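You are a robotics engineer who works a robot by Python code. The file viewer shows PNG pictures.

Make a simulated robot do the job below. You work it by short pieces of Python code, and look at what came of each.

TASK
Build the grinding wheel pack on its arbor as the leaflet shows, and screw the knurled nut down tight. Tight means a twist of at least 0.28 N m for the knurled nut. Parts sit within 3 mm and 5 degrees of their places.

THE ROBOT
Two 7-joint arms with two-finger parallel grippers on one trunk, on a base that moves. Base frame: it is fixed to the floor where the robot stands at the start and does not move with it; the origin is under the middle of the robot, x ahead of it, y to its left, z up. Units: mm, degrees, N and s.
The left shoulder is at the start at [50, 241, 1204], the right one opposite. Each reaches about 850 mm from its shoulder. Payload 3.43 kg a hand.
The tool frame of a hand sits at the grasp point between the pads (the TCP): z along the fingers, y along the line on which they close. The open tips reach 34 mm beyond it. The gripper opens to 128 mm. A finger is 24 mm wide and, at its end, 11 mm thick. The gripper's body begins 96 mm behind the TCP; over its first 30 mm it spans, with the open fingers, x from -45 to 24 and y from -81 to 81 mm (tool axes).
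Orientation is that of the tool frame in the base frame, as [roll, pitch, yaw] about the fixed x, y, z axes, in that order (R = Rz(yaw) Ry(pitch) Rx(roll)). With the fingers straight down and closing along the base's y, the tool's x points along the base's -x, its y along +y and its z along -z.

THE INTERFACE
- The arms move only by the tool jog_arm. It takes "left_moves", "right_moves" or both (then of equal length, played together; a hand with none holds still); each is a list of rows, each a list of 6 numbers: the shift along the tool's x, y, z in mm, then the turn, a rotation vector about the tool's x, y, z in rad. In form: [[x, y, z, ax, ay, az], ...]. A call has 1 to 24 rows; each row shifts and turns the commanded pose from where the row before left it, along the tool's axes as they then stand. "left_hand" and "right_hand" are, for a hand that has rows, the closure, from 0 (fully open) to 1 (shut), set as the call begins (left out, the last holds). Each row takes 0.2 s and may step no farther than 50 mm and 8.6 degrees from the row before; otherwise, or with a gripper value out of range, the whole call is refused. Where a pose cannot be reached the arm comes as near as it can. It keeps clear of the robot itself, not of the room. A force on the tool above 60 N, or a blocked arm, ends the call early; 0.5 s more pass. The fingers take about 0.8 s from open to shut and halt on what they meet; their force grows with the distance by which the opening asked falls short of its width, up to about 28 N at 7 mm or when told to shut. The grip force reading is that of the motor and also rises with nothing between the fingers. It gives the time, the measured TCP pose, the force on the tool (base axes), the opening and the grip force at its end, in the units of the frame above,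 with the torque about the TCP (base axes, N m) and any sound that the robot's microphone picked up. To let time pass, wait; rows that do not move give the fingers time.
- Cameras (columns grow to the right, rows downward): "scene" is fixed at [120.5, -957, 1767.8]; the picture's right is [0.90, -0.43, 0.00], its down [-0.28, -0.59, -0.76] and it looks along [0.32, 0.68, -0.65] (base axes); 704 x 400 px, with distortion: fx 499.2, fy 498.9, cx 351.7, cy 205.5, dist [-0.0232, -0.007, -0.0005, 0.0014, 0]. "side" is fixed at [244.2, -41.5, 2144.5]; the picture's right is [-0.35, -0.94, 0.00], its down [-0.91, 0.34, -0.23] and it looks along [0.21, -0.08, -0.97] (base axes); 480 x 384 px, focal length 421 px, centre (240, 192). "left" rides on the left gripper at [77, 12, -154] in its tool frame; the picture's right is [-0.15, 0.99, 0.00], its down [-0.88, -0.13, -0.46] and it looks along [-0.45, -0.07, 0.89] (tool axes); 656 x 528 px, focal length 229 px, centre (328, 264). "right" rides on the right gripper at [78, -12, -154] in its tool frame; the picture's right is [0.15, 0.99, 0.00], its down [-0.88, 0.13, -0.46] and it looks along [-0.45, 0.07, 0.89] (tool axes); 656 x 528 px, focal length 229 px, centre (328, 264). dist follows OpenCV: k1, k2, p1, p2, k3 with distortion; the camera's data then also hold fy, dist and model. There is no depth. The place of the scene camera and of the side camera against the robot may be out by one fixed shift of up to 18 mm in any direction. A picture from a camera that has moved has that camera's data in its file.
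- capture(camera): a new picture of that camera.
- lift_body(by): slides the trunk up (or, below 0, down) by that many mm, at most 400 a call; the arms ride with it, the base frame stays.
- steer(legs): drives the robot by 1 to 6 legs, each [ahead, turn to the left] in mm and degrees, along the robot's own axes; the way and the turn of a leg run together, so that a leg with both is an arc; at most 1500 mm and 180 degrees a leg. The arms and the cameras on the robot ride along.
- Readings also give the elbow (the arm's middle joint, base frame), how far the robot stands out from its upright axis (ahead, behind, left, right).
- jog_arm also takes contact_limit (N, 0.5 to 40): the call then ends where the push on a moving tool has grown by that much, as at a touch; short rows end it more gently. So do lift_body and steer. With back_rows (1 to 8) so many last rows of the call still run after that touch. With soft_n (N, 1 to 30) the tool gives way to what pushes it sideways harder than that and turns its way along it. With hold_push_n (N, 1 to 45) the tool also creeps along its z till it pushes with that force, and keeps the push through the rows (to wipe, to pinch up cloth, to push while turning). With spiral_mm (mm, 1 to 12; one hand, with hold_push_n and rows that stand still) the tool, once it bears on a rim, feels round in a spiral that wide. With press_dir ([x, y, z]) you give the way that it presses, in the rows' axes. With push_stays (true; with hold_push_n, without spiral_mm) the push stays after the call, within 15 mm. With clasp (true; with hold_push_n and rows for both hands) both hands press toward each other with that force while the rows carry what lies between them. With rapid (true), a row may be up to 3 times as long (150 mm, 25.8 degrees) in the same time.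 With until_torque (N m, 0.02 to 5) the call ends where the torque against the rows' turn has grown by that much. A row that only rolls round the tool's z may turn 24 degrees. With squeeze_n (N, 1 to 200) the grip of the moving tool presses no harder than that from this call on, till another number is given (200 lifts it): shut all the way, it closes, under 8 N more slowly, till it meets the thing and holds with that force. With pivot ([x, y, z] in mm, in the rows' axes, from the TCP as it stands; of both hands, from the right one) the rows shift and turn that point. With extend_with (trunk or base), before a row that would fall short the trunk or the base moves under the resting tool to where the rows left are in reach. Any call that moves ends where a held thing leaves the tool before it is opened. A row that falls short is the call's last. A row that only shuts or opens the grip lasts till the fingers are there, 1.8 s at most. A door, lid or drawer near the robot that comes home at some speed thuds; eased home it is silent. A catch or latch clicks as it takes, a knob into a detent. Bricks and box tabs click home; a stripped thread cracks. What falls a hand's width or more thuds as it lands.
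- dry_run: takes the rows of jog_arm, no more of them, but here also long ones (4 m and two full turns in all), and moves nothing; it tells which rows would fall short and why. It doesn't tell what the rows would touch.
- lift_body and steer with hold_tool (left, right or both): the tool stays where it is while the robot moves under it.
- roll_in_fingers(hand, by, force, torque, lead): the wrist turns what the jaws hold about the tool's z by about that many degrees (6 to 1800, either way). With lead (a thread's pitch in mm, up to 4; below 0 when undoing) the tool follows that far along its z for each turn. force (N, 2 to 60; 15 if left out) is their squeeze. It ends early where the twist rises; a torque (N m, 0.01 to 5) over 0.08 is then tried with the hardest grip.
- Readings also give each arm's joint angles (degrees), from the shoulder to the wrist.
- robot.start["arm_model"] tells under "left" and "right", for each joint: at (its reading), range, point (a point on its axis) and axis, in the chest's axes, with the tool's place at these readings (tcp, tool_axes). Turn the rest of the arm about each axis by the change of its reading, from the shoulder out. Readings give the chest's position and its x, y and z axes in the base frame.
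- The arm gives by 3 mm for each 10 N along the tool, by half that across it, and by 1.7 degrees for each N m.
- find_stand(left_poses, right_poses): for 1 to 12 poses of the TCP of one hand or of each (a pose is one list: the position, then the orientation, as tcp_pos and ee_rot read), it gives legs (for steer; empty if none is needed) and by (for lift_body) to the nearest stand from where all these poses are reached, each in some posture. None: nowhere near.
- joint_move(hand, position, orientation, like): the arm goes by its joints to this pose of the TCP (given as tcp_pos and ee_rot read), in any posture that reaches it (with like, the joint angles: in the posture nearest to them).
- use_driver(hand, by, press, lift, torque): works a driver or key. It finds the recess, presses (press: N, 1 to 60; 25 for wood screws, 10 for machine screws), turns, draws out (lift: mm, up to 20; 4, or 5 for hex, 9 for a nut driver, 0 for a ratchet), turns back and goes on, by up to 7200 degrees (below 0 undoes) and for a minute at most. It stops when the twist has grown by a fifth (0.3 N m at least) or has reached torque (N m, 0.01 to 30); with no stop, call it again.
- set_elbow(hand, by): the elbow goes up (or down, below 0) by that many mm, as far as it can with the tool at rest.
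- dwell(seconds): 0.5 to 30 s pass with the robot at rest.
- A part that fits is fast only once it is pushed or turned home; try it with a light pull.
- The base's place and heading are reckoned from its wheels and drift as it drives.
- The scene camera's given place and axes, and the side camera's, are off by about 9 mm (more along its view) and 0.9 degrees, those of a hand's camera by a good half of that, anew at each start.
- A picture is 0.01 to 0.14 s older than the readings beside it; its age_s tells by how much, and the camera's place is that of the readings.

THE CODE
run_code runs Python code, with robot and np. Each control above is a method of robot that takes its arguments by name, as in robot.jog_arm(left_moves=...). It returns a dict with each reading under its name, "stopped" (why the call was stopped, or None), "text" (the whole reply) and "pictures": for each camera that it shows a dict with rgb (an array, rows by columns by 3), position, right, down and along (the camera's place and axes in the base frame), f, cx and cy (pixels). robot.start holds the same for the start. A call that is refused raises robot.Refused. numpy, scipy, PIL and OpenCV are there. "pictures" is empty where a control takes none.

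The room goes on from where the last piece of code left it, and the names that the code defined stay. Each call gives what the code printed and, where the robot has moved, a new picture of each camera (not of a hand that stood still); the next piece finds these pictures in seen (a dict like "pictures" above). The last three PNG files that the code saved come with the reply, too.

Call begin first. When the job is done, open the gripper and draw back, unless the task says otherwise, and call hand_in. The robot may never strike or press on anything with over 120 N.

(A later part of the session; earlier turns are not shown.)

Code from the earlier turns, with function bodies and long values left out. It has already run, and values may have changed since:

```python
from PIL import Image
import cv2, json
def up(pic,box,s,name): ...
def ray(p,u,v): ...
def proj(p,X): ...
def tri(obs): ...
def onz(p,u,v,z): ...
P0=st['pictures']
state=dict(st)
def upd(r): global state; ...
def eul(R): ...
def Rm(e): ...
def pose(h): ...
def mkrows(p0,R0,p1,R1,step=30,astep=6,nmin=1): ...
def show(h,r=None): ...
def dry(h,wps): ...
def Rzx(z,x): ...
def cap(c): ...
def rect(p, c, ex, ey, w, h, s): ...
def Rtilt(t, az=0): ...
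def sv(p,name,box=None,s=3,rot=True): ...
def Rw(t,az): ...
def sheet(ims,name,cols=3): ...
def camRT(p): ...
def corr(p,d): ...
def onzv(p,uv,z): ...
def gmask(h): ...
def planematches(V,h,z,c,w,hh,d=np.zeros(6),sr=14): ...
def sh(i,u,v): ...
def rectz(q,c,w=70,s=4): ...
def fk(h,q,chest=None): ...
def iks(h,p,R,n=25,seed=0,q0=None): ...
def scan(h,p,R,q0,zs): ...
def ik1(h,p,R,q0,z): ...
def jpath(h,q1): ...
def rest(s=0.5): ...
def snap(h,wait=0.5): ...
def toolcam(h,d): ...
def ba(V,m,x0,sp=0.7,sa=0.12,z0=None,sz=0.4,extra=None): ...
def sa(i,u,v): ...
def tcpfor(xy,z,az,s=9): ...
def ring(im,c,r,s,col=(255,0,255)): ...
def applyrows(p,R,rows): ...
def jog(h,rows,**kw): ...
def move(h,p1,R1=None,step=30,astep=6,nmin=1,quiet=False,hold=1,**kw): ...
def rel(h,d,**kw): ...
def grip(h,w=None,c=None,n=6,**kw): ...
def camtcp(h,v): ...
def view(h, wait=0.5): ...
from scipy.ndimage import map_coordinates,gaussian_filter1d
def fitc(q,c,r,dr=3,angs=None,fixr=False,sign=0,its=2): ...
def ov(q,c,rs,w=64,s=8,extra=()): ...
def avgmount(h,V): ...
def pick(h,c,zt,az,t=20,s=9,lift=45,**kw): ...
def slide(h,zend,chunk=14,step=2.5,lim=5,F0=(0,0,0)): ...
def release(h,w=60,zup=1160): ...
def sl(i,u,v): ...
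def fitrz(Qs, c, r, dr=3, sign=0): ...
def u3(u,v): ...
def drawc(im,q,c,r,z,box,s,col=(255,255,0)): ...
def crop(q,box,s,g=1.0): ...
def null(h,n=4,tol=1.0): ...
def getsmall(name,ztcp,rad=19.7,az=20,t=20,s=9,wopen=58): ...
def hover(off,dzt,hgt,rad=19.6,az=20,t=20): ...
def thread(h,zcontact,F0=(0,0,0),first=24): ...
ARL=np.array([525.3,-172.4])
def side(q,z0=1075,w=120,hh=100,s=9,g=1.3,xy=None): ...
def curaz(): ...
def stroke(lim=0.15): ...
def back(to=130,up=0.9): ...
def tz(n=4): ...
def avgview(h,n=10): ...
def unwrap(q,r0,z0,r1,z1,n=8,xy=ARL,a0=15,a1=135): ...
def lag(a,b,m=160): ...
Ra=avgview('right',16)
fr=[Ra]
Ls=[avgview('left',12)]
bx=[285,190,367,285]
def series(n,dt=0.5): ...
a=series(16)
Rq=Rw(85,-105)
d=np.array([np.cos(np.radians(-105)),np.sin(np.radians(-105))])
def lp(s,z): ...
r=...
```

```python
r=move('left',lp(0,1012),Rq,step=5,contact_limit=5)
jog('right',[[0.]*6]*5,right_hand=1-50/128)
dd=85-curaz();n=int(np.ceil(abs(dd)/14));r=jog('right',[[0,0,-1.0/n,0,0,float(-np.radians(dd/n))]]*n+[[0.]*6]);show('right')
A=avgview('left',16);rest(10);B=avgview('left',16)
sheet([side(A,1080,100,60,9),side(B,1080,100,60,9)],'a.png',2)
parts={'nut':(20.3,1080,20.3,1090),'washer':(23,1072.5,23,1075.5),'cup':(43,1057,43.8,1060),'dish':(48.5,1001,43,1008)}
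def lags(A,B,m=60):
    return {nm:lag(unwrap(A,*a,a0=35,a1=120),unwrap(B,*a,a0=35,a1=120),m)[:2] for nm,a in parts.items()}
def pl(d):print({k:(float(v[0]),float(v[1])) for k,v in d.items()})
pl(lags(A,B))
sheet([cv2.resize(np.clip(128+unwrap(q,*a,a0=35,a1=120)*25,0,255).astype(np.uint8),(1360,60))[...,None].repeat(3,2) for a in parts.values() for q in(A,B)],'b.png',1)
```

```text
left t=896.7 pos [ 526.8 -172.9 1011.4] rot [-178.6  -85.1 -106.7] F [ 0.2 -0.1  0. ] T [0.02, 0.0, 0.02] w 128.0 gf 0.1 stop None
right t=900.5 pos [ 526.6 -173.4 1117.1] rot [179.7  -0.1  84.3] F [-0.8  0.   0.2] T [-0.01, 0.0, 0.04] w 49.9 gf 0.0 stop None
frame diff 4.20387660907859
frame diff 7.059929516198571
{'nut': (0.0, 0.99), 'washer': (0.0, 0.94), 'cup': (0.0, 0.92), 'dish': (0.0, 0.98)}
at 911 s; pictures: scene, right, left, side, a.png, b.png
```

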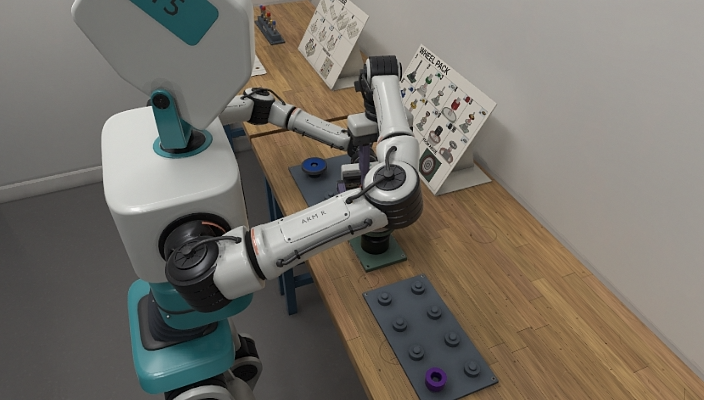

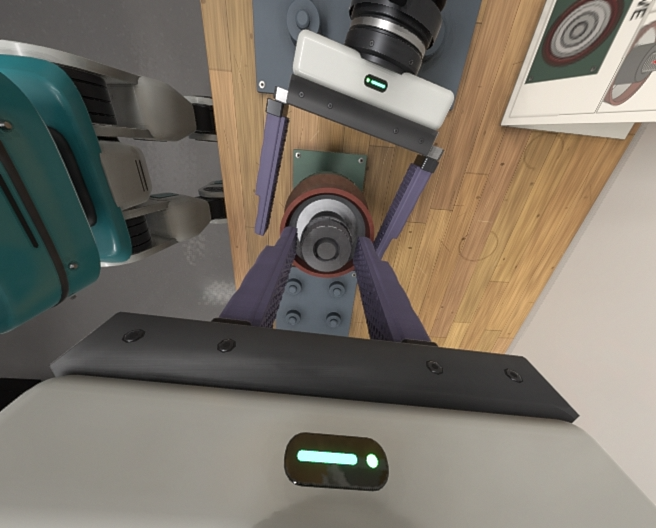

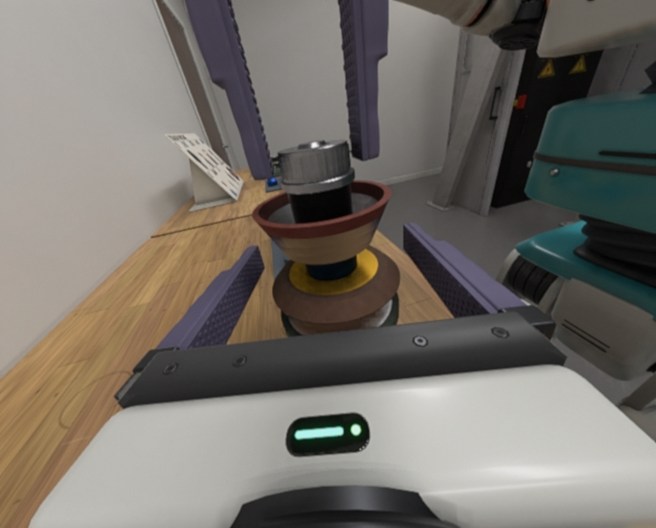

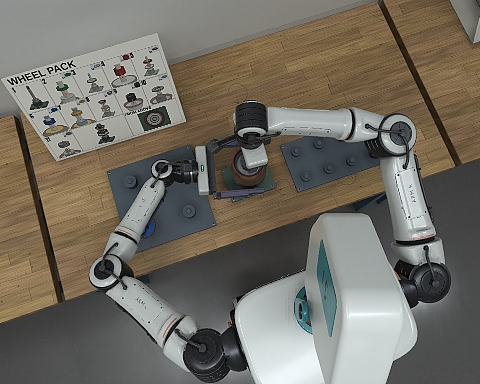

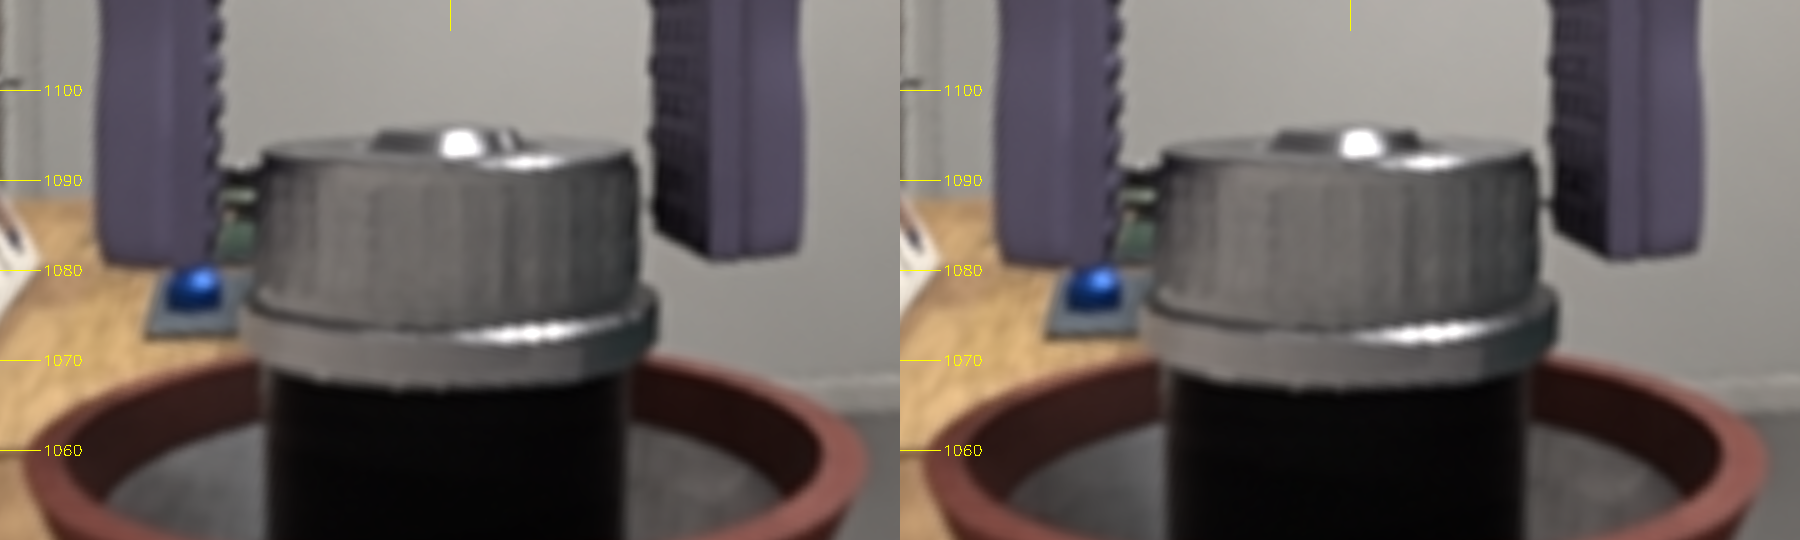

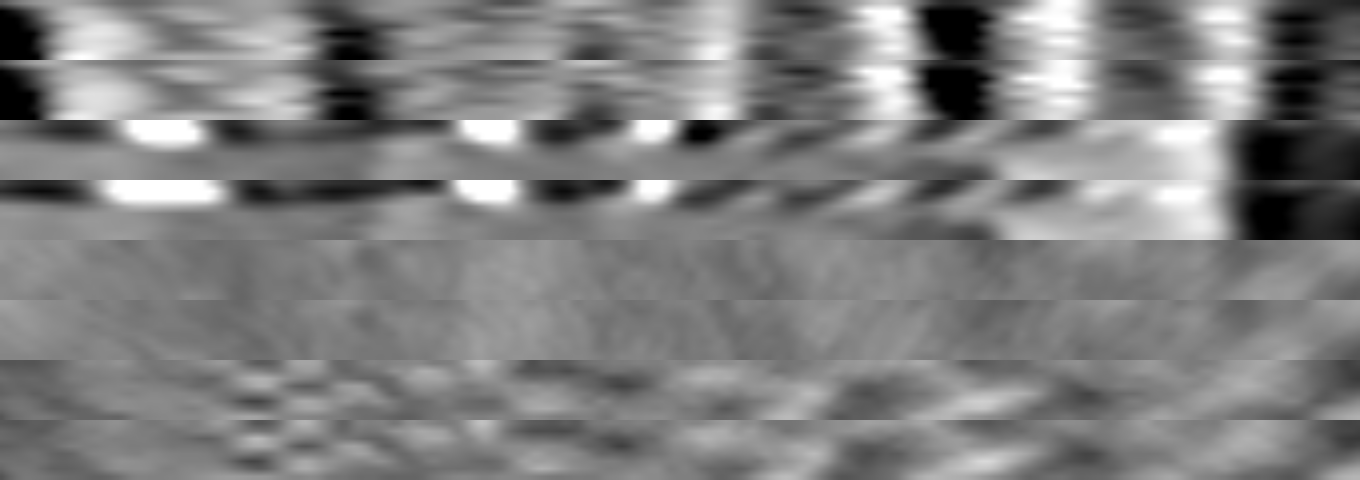

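```python
jog('right',[[0.]*6]*6,right_hand=1.0);show('right');a=series(8);print(a,np.mean(a))
Fs=[avgview('left',10)]
for k in range(10):
    r=jog('right',[[0,0,0,0,0,float(np.radians(0.75))]]*2);t1=state['right_wrist_torque'][2]
    a=series(4)
    q=view('left',0);q['rgb']=np.mean([robot.capture(camera='left')['pictures']['left']['rgb'].astype(float) for i in range(10)],0);Fs.append(q)
    print(k+1,t1,a,state['right_grip_width'],state['right_ee_rot'][2],end=' ');pl(lags(Fs[-2],Fs[-1],14))
pl(lags(Fs[0],Fs[-1],80))
ims=[]
for nm in('nut','cup','dish'):
    ims.append(np.concatenate([cv2.resize(np.clip(128+unwrap(q,*parts[nm],a0=35,a1=120).mean(0,keepdims=True)*(12 if nm=='nut' else 50),0,255).astype(np.uint8),(1360,28)) for q in Fs],0)[...,None].repeat(3,2))
sheet(ims,'a.png',1)
```

```text
right t=913.0 pos [ 525.3 -172.9 1116.5] rot [179.7   0.   84.3] F [0.  0.8 0. ] T [-0.02, -0.19, 0.03] w 39.9 gf 28.3 stop None
[-0.07, 0.03, 0.02, -0.08, 0.0, 0.05, -0.01, -0.05] -0.013750000000000002
frame diff 2.8307503387533877
1 0.25 [0.09, 0.04, 0.1, 0.0] 39.8 82.9 {'nut': (-0.5, 0.96), 'washer': (0.0, 0.98), 'cup': (-0.25, 0.82), 'dish': (-0.25, 0.97)}
2 0.18 [0.14, 0.13, -0.03, 0.08] 39.9 81.3 {'nut': (-0.5, 0.94), 'washer': (0.0, 0.98), 'cup': (0.0, 0.84), 'dish': (-0.25, 0.97)}
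3 0.12 [0.12, 0.11, 0.08, 0.01] 39.8 79.9 {'nut': (-0.75, 0.94), 'washer': (0.25, 0.5), 'cup': (0.0, 0.79), 'dish': (-0.25, 0.97)}
4 0.13 [0.07, 0.04, 0.08, -0.05] 39.4 78.6 {'nut': (0.25, 0.93), 'washer': (-0.5, 0.54), 'cup': (0.0, 0.81), 'dish': (0.0, 0.97)}
5 0.06 [0.05, 0.0, -0.06, 0.03] 39.5 76.9 {'nut': (0.0, 0.98), 'washer': (0.0, 0.99), 'cup': (0.0, 0.87), 'dish': (0.0, 0.97)}
6 0.34 [0.09, 0.07, 0.09, -0.01] 39.5 75.4 {'nut': (-1.0, 0.9), 'washer': (0.25, 0.94), 'cup': (0.0, 0.84), 'dish': (-0.5, 0.96)}
7 0.32 [0.16, 0.1, 0.13, 0.02] 39.5 73.9 {'nut': (-1.5, 0.9), 'washer': (2.25, 0.56), 'cup': (-0.25, 0.77), 'dish': (-0.5, 0.95)}
8 0.42 [0.14, 0.08, 0.13, 0.06] 39.5 72.4 {'nut': (-1.5, 0.9), 'washer': (-2.25, 0.49), 'cup': (-0.25, 0.76), 'dish': (-0.5, 0.95)}
9 0.34 [0.13, 0.07, 0.05, 0.08] 39.5 70.9 {'nut': (-1.25, 0.92), 'washer': (0.0, 0.99), 'cup': (-0.5, 0.85), 'dish': (-0.5, 0.96)}
10 0.34 [0.14, 0.16, 0.15, 0.11] 39.5 69.3 {'nut': (-1.25, 0.95), 'washer': (0.0, 0.91), 'cup': (-0.25, 0.85), 'dish': (-0.5, 0.96)}
{'nut': (1.75, 0.74), 'washer': (-0.25, 0.78), 'cup': (0.0, 0.41), 'dish': (-3.5, 0.91)}
at 944 s; pictures: scene, right, side, a.png
```

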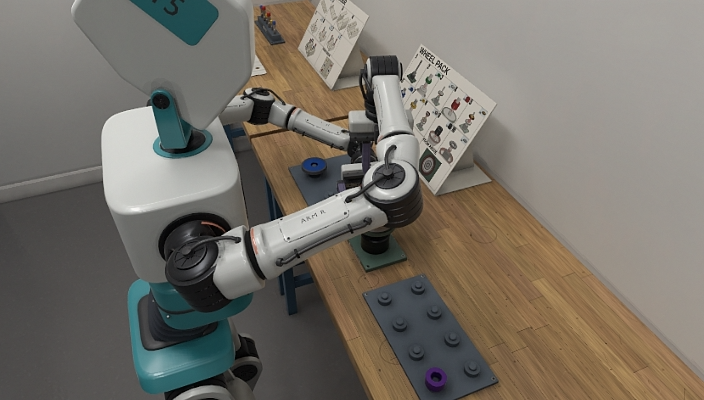

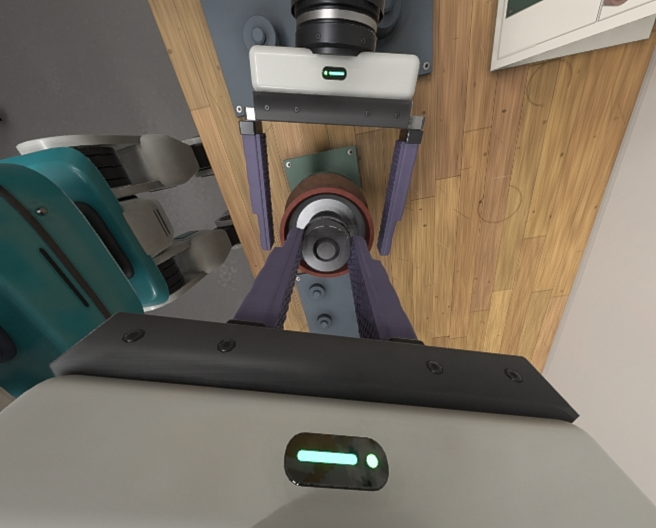

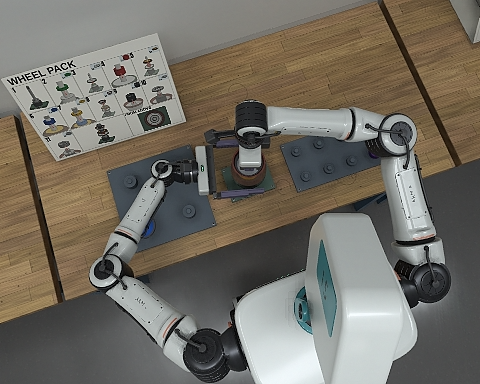

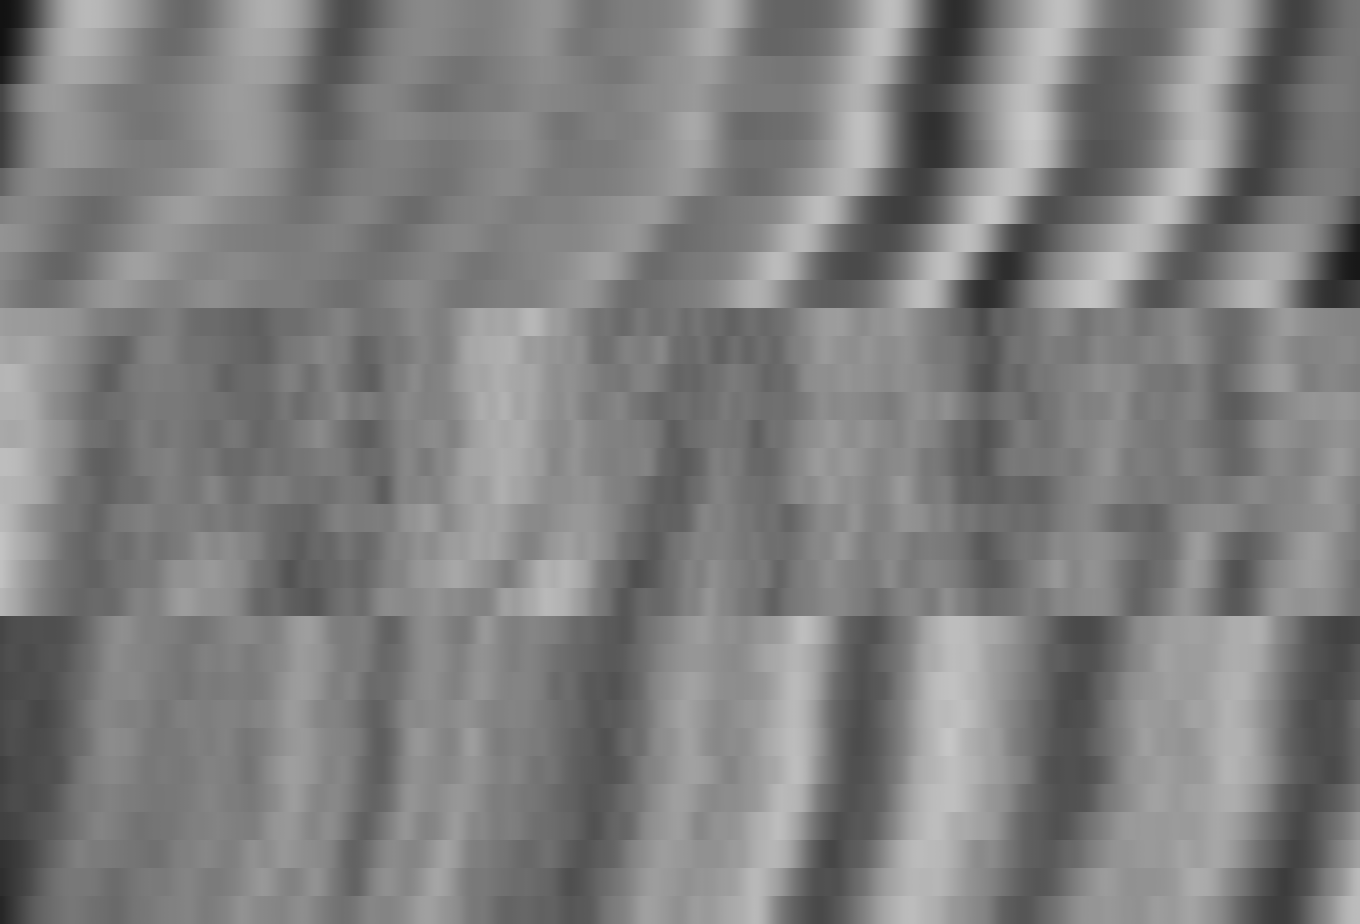

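```python
def lv():
    q=view('left',0);q['rgb']=np.mean([robot.capture(camera='left')['pictures']['left']['rgb'].astype(float) for i in range(10)],0);return q
a=series(4);A=lv();y0=state['right_ee_rot'][2];print(a,y0)
r=jog('right',[[0,0,0,0,0,float(np.radians(-0.8))]]*5,until_torque=0.6);show('right')
a=series(8);print(a,state['right_ee_rot'][2]-y0)
B=lv();pl(lags(A,B,18))
```

```text
[0.11, 0.12, 0.11, 0.03] 69.3
right t=948.1 pos [ 525.3 -173.1 1116.5] rot [180.    0.   72.4] F [ 0.5  0.8 -0.5] T [-0.09, -0.1, -0.35] w 39.5 gf 25.4 stop None
[-0.15, -0.06, -0.05, 0.11, 0.1, 0.09, 0.0, -0.07] 4.0
{'nut': (4.0, 0.8), 'washer': (0.0, 0.91), 'cup': (1.25, 0.74), 'dish': (1.5, 0.95)}
at 952 s; pictures: scene, right, side
```

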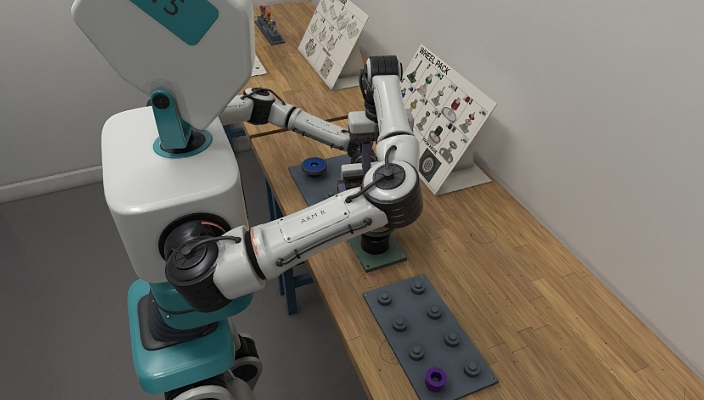

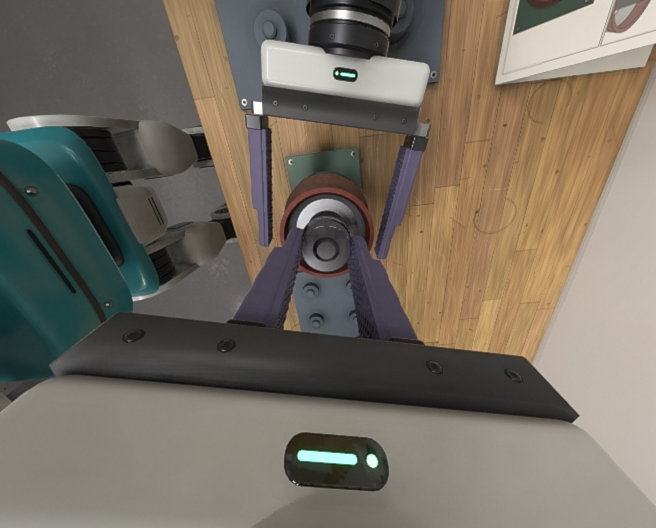

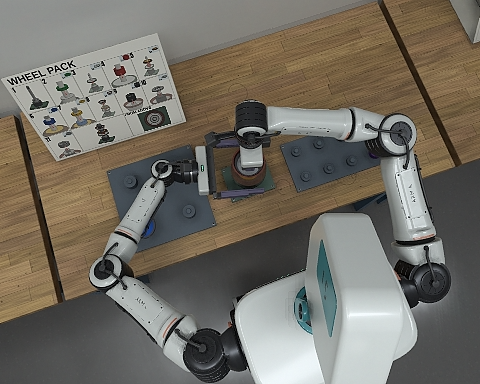

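```python
A=lv();y1=state['right_ee_rot'][2]
r=jog('right',[[0,0,0,0,0,float(np.radians(-1.6))]]*3,until_torque=0.8);show('right')
a=series(4);print(a,state['right_ee_rot'][2]-y1)
B=lv();pl(lags(A,B,21))
```

```text
right t=953.5 pos [ 525.3 -173.1 1116.5] rot [180.    0.1  78. ] F [-1.4 -0.6 -3. ] T [-0.03, -0.1, -0.15] w 39.5 gf 26.1 stop None
[-0.1, -0.02, -0.07, -0.04] 4.900000000000006
{'nut': (-4.25, 0.8), 'washer': (-2.0, 0.59), 'cup': (0.75, 0.67), 'dish': (1.25, 0.95)}
at 956 s; pictures: scene, right, side
```

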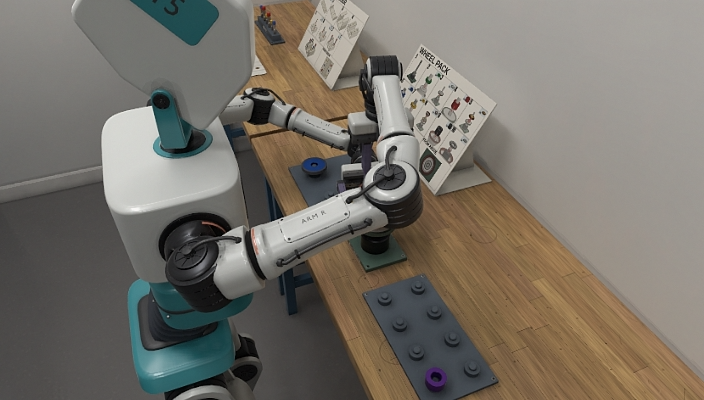

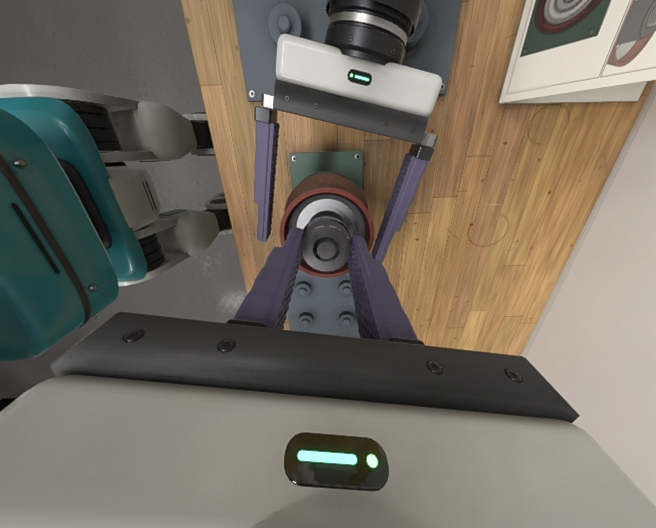

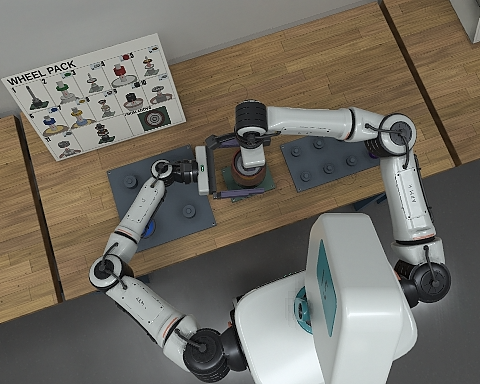

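```python
a=series(3);y2=state['right_ee_rot'][2];print(a,y2);A=lv()
r=jog('right',[[0,0,0,0,0,float(np.radians(1.5))]]*6,until_torque=0.55);show('right')
a=series(4);print(a,state['right_ee_rot'][2])
B=lv();pl(lags(A,B,21))
print([k for k in state if 'stopped' not in k][-6:])
```

```text
[-0.04, 0.0, 0.09] 78.2
right t=959.6 pos [ 525.3 -173.  1116.6] rot [-179.9    0.    70. ] F [-2.1 -2.5 -0.6] T [0.01, -0.01, 0.41] w 39.5 gf 25.8 stop None
[0.13, 0.1, 0.12, 0.07] 69.1
{'nut': (1.25, 0.88), 'washer': (3.25, 0.27), 'cup': (-1.5, 0.46), 'dish': (-2.75, 0.92)}
['left hand out of reach, approached as far as the arm can', 'right hand out of reach, approached as far as the arm can', "right joints allow a turn about the tool's z of", 'taken', 'left_mean force', 'right_mean force']
at 962 s; pictures: scene, right, side
```

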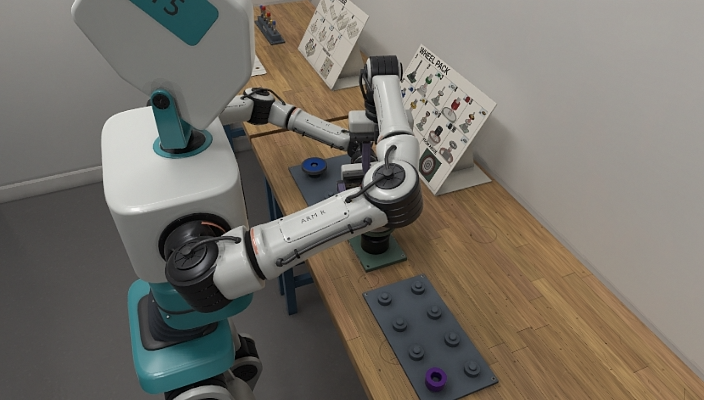

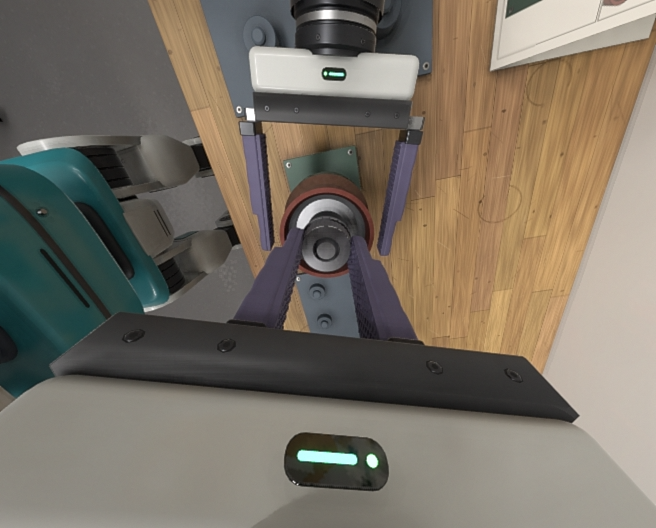

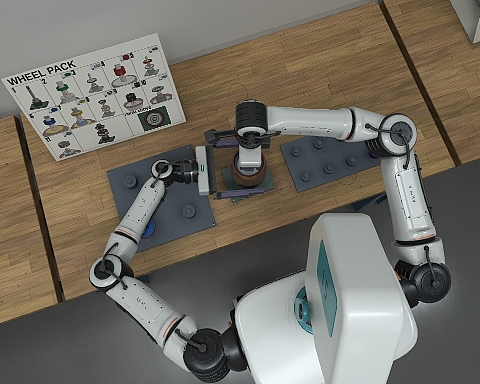

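```python
def edgez(q,ang,r,z0,z1):
    zs=np.arange(z0,z1,0.05);o=[]
    for a in np.radians(ang):
        P=np.stack([np.full(len(zs),ARL[0]+r*np.cos(a)),np.full(len(zs),ARL[1]+r*np.sin(a)),zs],1);uv=proj(q,P)
        o.append(map_coordinates(q['rgb'].astype(float).mean(2),[uv[:,1],uv[:,0]],order=3))
    g=np.abs(gaussian_filter1d(np.mean(o,0),5,order=1,mode='nearest'));return round(float(zs[g.argmax()]),2)
def heights(q):return edgez(q,np.arange(225,290,3),20,1090.5,1097),edgez(q,np.arange(50,100,3),23,1068,1074),edgez(q,np.arange(50,100,3),44.3,1060,1066)
print(heights(B))
for k in range(4):
    A=lv()
    r=jog('right',[[0,0,0,0,0,float(np.radians(1.5))]]*6,until_torque=0.55);t1=state['right_wrist_torque'][2];y=state['right_ee_rot'][2]
    a=series(5);B=lv()
    print(t1,y,a,state['right_ee_rot'][2],state['right_grip_width'],r['stopped'],heights(B),end=' ');pl(lags(A,B,21))
    if r['bad'] or t1>0.53:break
print([k for k in state if 'stopped' not in k][-3:])
Image.fromarray(side(B,1080,100,60,9)).save('a.png')
```

```text
(1091.65, 1072.6, 1064.25)
0.48 60.9 [0.15, 0.14, 0.15, 0.05, -0.02] 60.2 39.5 None (1094.4, 1072.75, 1064.45) {'nut': (1.25, 0.9), 'washer': (-1.25, 0.7), 'cup': (0.0, 0.35), 'dish': (-2.5, 0.93)}
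-0.21 52.3 [-0.06, 0.01, 0.03, -0.05, 0.0] 52.7 39.5 stopped in row 6 (right hand): the torque grew by the amount asked; the commanded pose is now the measured one (1094.45, 1072.65, 1064.35) {'nut': (2.5, 0.76), 'washer': (0.75, 0.77), 'cup': (-0.5, 0.53), 'dish': (-2.0, 0.94)}
['taken', 'left_mean force', 'right_mean force']
at 972 s; pictures: scene, right, side, a.png
```

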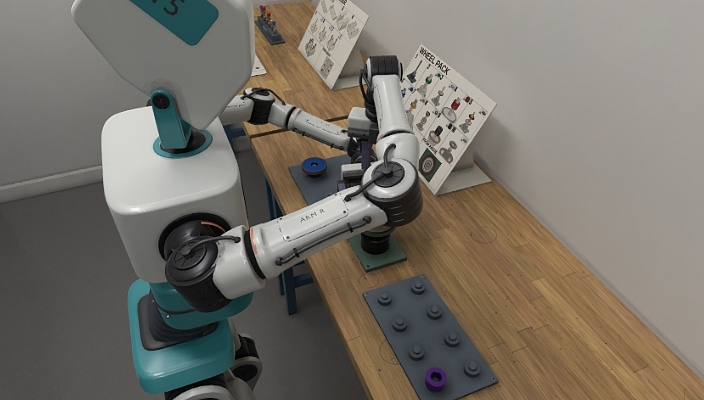

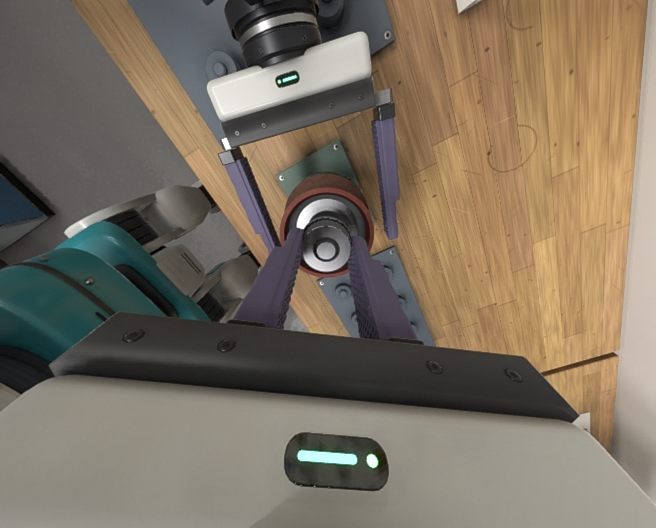

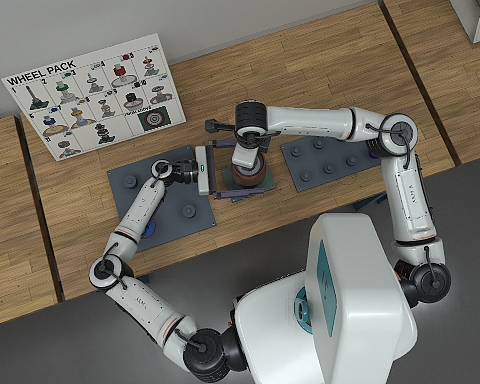

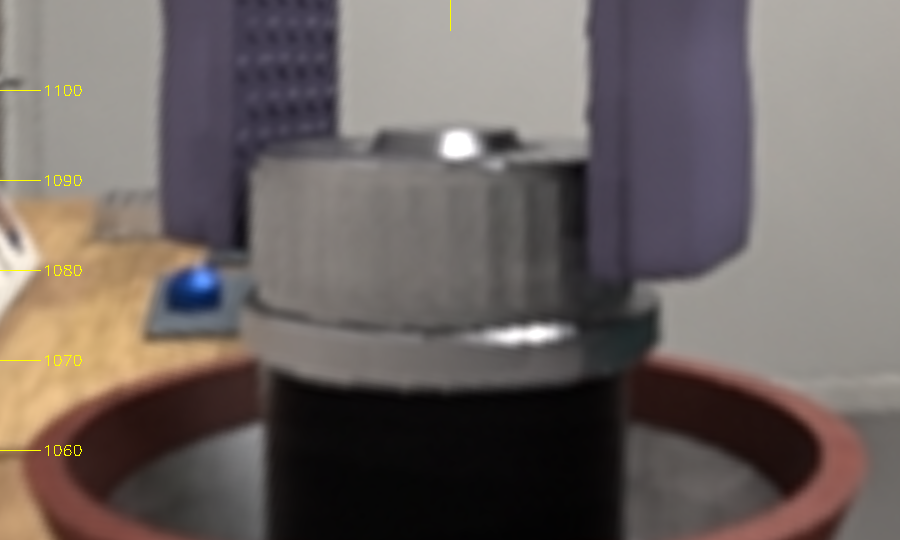

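```python
def fine(n):
    o=[];t0=state['clock']
    for i in range(n):
        upd(robot.jog_arm(right_moves=[[0.]*6]));o.append((round(state['clock']-t0,1),state['right_wrist_torque'][2]))
    return o
for k in range(2):
    A=lv()
    r=jog('right',[[0,0,0,0,0,float(np.radians(0.75))]]*2);t1=state['right_wrist_torque'][2]
    a=series(10);B=lv();print(t1,a,state['right_ee_rot'][2],state['right_grip_width'],end=' ');pl(lags(A,B,14))
```

```text
0.17 [0.14, 0.04, 0.14, -0.03, 0.06, -0.01, 0.13, -0.02, 0.04, 0.1] 51.0 39.5 {'nut': (-2.25, 0.95), 'washer': (1.75, 0.7), 'cup': (-0.75, 0.8), 'dish': (-0.75, 0.96)}
0.41 [0.22, 0.1, 0.0, 0.14, 0.01, 0.08, 0.01, 0.05, 0.02, 0.0] 49.9 39.5 {'nut': (-1.25, 0.97), 'washer': (0.0, 0.99), 'cup': (-0.25, 0.85), 'dish': (-0.5, 0.96)}
at 984 s; pictures: scene, side
```

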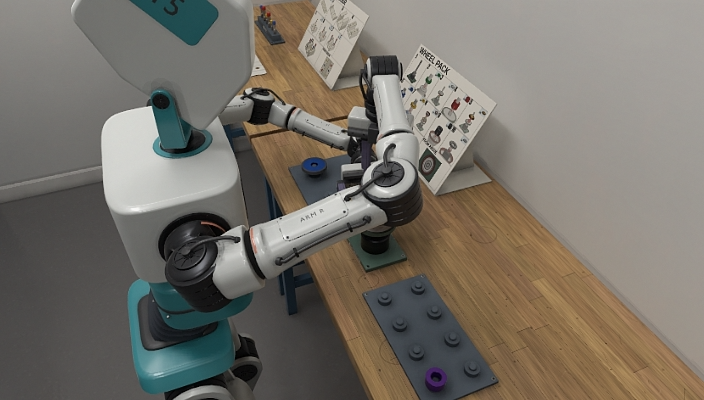

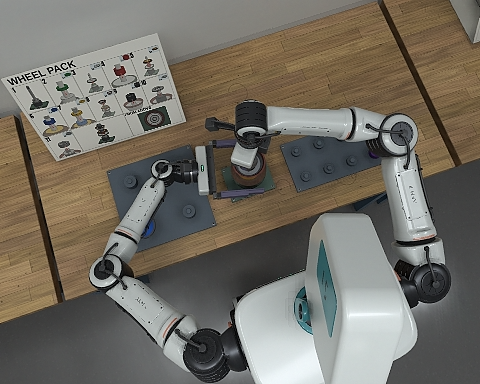

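```python
for k in range(5):
    A=lv();b=np.mean(series(2))
    r=jog('right',[[0,0,0,0,0,float(np.radians(1.5))]]*6,until_torque=0.62);t1=state['right_wrist_torque'][2];y=state['right_ee_rot'][2]
    a=series(4);B=lv()
    print(round(b,2),t1,y,a,state['right_ee_rot'][2],state['right_grip_width'],r['stopped'],end=' ');pl(lags(A,B,21))
    if r['bad'] or t1>0.6:break
print([k for k in state if 'stopped' not in k][-3:])
```

```text
0.05 -0.08 45.5 [-0.06, -0.05, -0.07, -0.04] 45.7 39.4 stopped in row 4 (right hand): the torque grew by the amount asked; the commanded pose is now the measured one {'nut': (-4.0, 0.93), 'washer': (-0.5, 0.89), 'cup': (-0.75, 0.78), 'dish': (-1.0, 0.96)}
['taken', 'left_mean force', 'right_mean force']
at 989 s; pictures: scene, right, side
```

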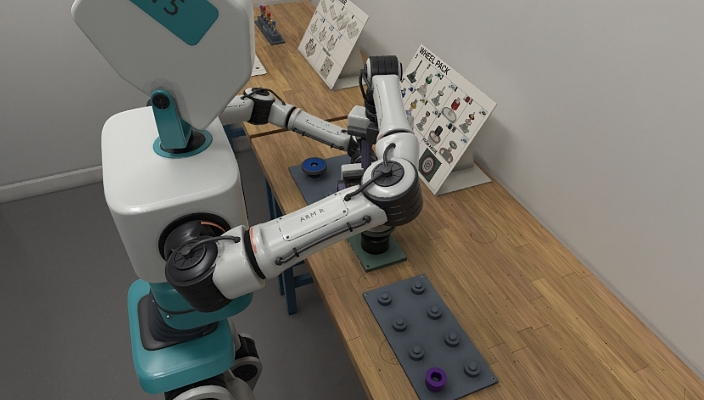

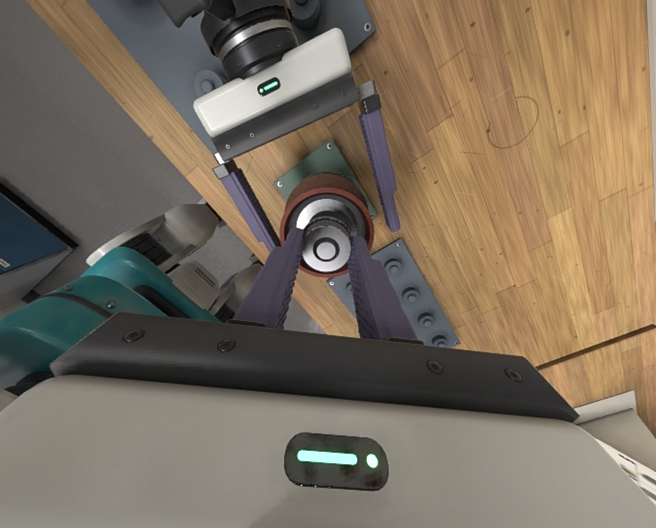

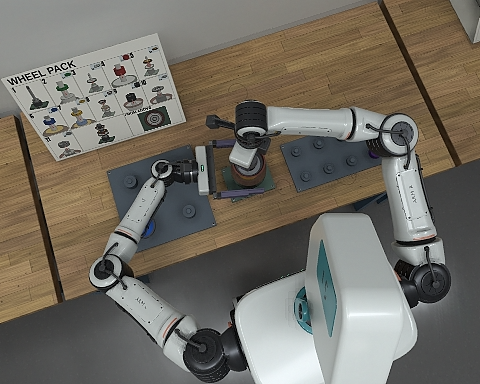

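```python
r=jog('right',[[0,0,0,0,0,float(np.radians(0.9))]]*3);show('right')
print(series(3))
A=lv()
grip('right',w=60)
r=rel('right',[0,0,45],step=8)
B=lv();pl(lags(A,B,14))
move('right',[530,-420,1165],Rw(10,20),step=20)
rest(15);C=lv();pl(lags(B,C,14))
Image.fromarray(side(C,1060,130,100,9)).save('a.png')
print([k for k in state if 'stopped' not in k][-3:])
```

```text
right t=989.6 pos [ 525.2 -172.9 1116.5] rot [-180.    -0.1   44.2] F [ 1.  -0.6 -0.5] T [-0.01, -0.02, 0.63] w 39.6 gf 25.9 stop None
[0.63, 0.61, 0.57]
right t=992.9 pos [ 525.2 -172.9 1116.5] rot [180.   -0.1  43.1] F [ 0.   0.6 -0.1] T [0.01, -0.01, 0.0] w 60.5 gf 0.0 stop None
right t=994.6 pos [ 525.1 -173.5 1161.3] rot [180.   -0.1  43.1] F [ 0.  -0.4  0.1] T [0.0, 0.0, 0.02] w 60.5 gf 0.1 stop None
{'nut': (-0.25, 0.62), 'washer': (-1.0, 0.67), 'cup': (0.0, 0.89), 'dish': (0.0, 0.96)}
right t=997.8 pos [ 529.5 -419.5 1162.7] rot [179.9  -9.7  19.7] F [ 0.3 -0.4  0.4] T [-0.02, 0.02, 0.0] w 60.5 gf 0.1 stop None
{'nut': (0.25, 0.97), 'washer': (1.25, 0.56), 'cup': (0.0, 0.86), 'dish': (0.0, 0.96)}
['taken', 'left_mean force', 'right_mean force']
at 1013 s; pictures: scene, right, side, a.png
```

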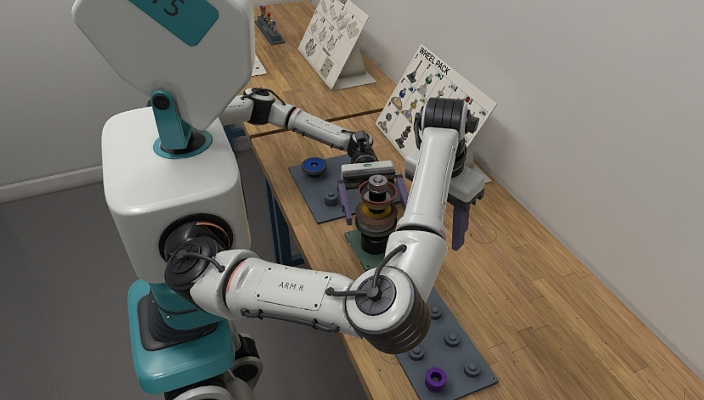

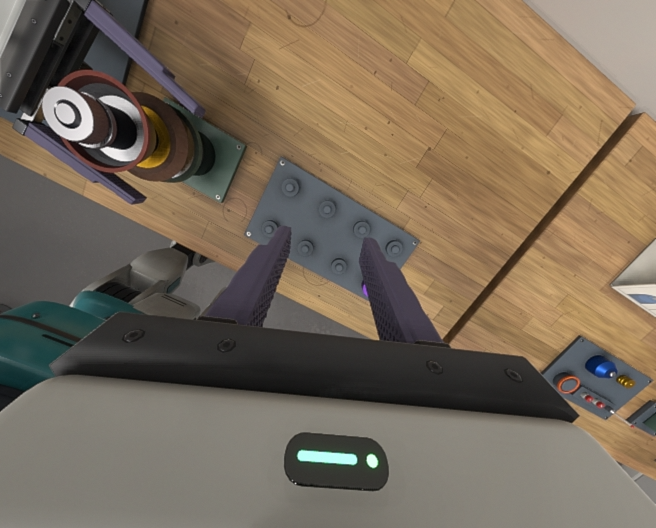

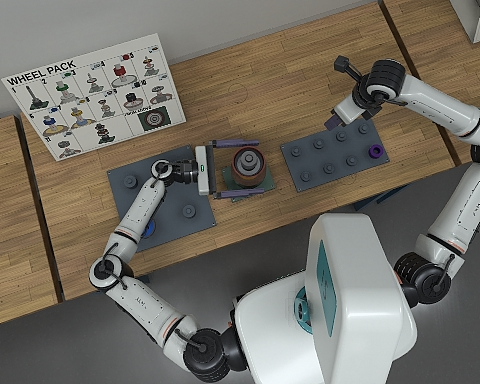

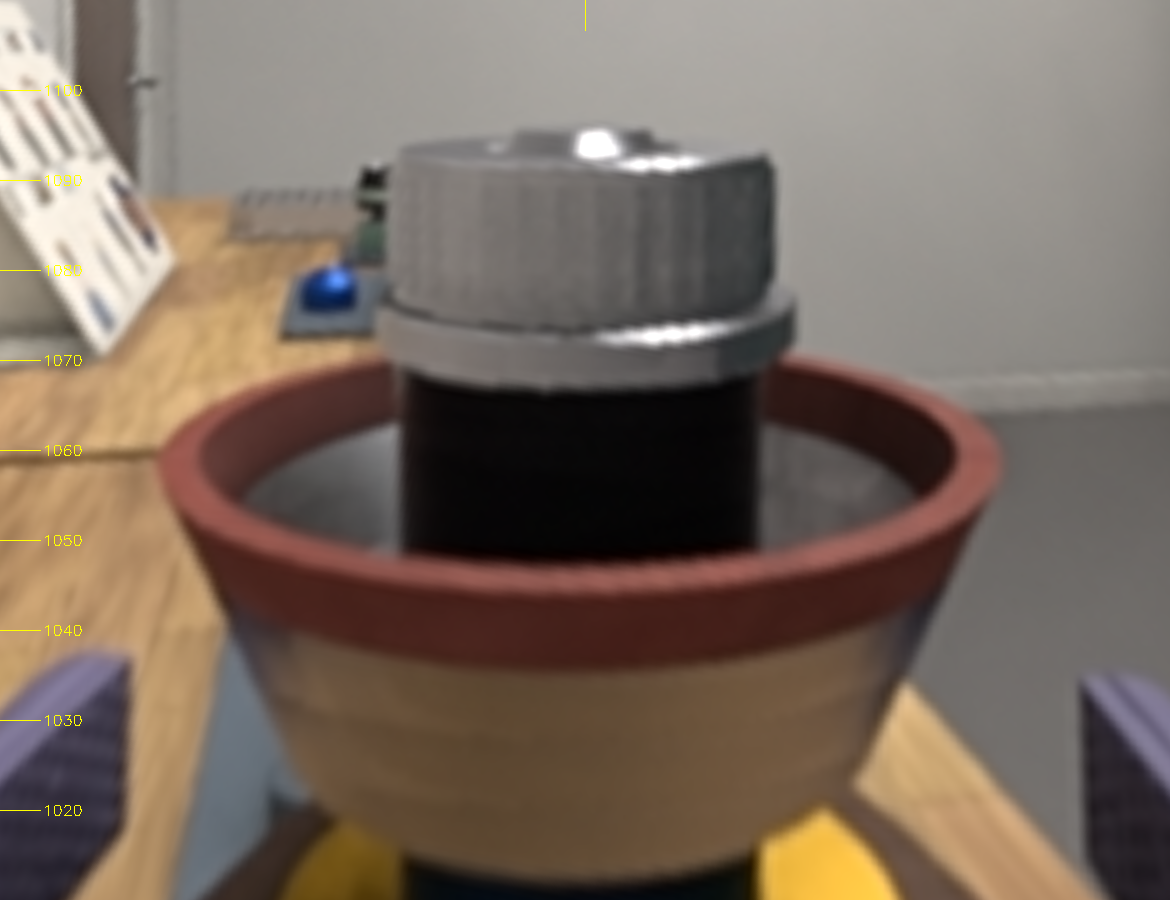

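```python
move('right',[525.3,-173.0,1165],Rw(0,44.2),step=20)
r=move('right',[525.3,-173.0,1117],Rw(0,44.2),step=4,contact_limit=5)
if not r['bad']:
    A=lv()
    jog('right',[[0.]*6]*6,right_hand=1.0);show('right');print(series(3));B=lv();pl(lags(A,B,14))
    for k in range(14):
        r=jog('right',[[0,0,0,0,0,float(np.radians(0.25))]]*2);a=series(3);C=lv()
        print(k,a,state['right_ee_rot'][2],state['right_grip_width'],end=' ');pl(lags(B,C,18))
        if r['bad'] or np.mean(a)>0.45:break
    print(series(6))
```

```text
right t=1016.0 pos [ 526.1 -173.5 1165.7] rot [-179.8   -0.1   43.9] F [0.  0.2 0. ] T [0.0, -0.06, 0.03] w 60.5 gf 0.0 stop None
right t=1019.0 pos [ 525.8 -172.9 1117.7] rot [-179.8   -0.1   43.8] F [-0.1 -0.2  0.1] T [-0.02, 0.0, 0.01] w 60.5 gf 0.1 stop None
right t=1020.8 pos [ 525.7 -172.9 1117.6] rot [-179.8   -0.1   43.9] F [ 0.5 -0.1  0.1] T [0.01, 0.07, -0.06] w 39.5 gf 28.0 stop None
[0.03, 0.01, 0.01]
{'nut': (0.25, 0.58), 'washer': (-0.25, 0.92), 'cup': (-0.25, 0.91), 'dish': (0.0, 0.97)}
0 [0.03, 0.01, 0.07] 43.9 39.5 {'nut': (0.0, 1.0), 'washer': (0.0, 0.93), 'cup': (0.0, 0.92), 'dish': (0.0, 0.97)}
1 [0.22, 0.25, 0.31] 43.9 39.5 {'nut': (-1.0, 0.97), 'washer': (1.75, 0.49), 'cup': (-0.25, 0.82), 'dish': (-0.25, 0.97)}
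2 [0.5, 0.49, 0.5] 43.8 39.5 {'nut': (-0.5, 0.97), 'washer': (0.75, 0.79), 'cup': (0.0, 0.86), 'dish': (-0.25, 0.97)}
[0.48, 0.54, 0.47, 0.49, 0.47, 0.47]
at 1032 s; pictures: scene, right, side
```

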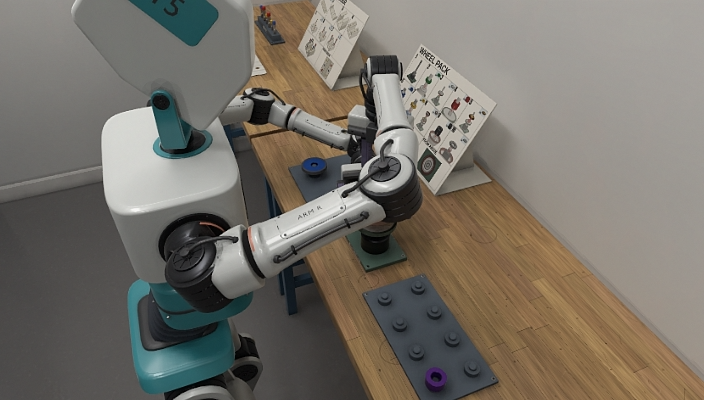

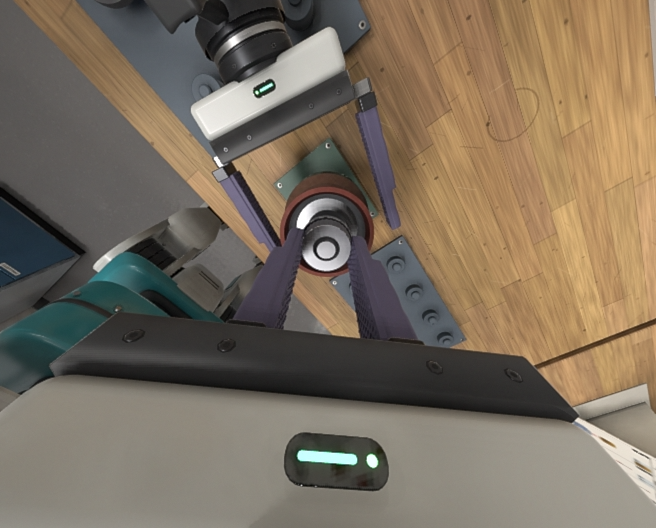

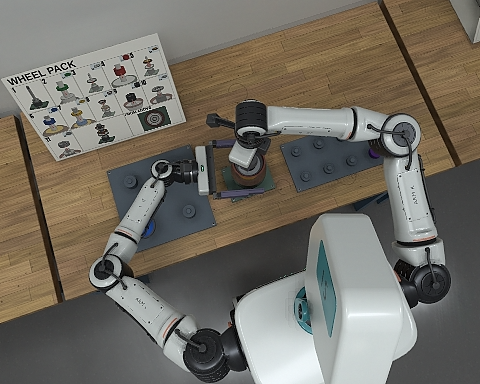

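```python
grip('right',w=70)
rel('right',[0,0,48],step=8)
move('right',[520,-450,1165],Rw(15,20),step=20)
move('right',[480,-540,1130],Rw(15,20),step=20,right_hand=0.0)
r=move('left',lp(-140,1012),Rq,step=6,contact_limit=6)
F=avgview('left',10)
Image.fromarray(side(F,1010,150,200,5,1.4)).save('a.png')
move('left',[580,20,1070],Rw(65,-100),step=12,astep=4)
move('left',[560,130,1120],Rw(30,-50),step=15,astep=5)
print([k for k in state if 'stopped' not in k][-3:])
sc=robot.capture(camera='scene')['pictures']['scene'];sd=robot.capture(camera='side')['pictures']['side']
sheet([cv2.resize(p['rgb'][20:270,0:480],None,fx=2,fy=2,interpolation=cv2.INTER_CUBIC) for p in (P0['side'],sd)],'b.png',2)
```

```text
right t=1033.2 pos [ 526.  -174.5 1118.3] rot [-179.9    0.    42.5] F [ 0.  -0.3  0.8] T [0.03, -0.01, -0.03] w 70.5 gf 0.1 stop None
right t=1034.8 pos [ 525.  -173.1 1165.3] rot [-179.9    0.    42.6] F [0.  0.3 0.1] T [0.02, -0.02, 0.01] w 70.5 gf 0.0 stop None
right t=1038.0 pos [ 519.4 -449.6 1165.9] rot [-179.9  -15.3   19.8] F [ 0.1  0.2 -0.4] T [-0.03, 0.03, -0.01] w 70.5 gf 0.1 stop None
right t=1039.8 pos [ 478.8 -540.  1130.2] rot [179.9 -15.2  20. ] F [-0.3  0.  -0.3] T [0.0, 0.02, -0.04] w 127.9 gf 0.1 stop None
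left t=1046.0 pos [ 562.6  -39.6 1011.4] rot [-178.   -85.1 -107.2] F [-0.9 -0.7  0.4] T [-0.06, 0.01, 0.0] w 128.0 gf 0.1 stop None
frame diff 9.297301328837152
left t=1048.4 pos [ 581.5   17.5 1070. ] rot [-179.7  -65.2 -100.4] F [0.1 0.2 0.6] T [-0.03, 0.0, -0.02] w 128.0 gf 0.0 stop None
left t=1051.4 pos [ 560.7  128.7 1120. ] rot [-179.8  -30.   -50. ] F [0.7 1.  0.5] T [0.02, 0.01, -0.03] w 128.0 gf 0.1 stop None
['taken', 'left_mean force', 'right_mean force']
at 1051 s; pictures: scene, right, left, side, a.png, b.png
```

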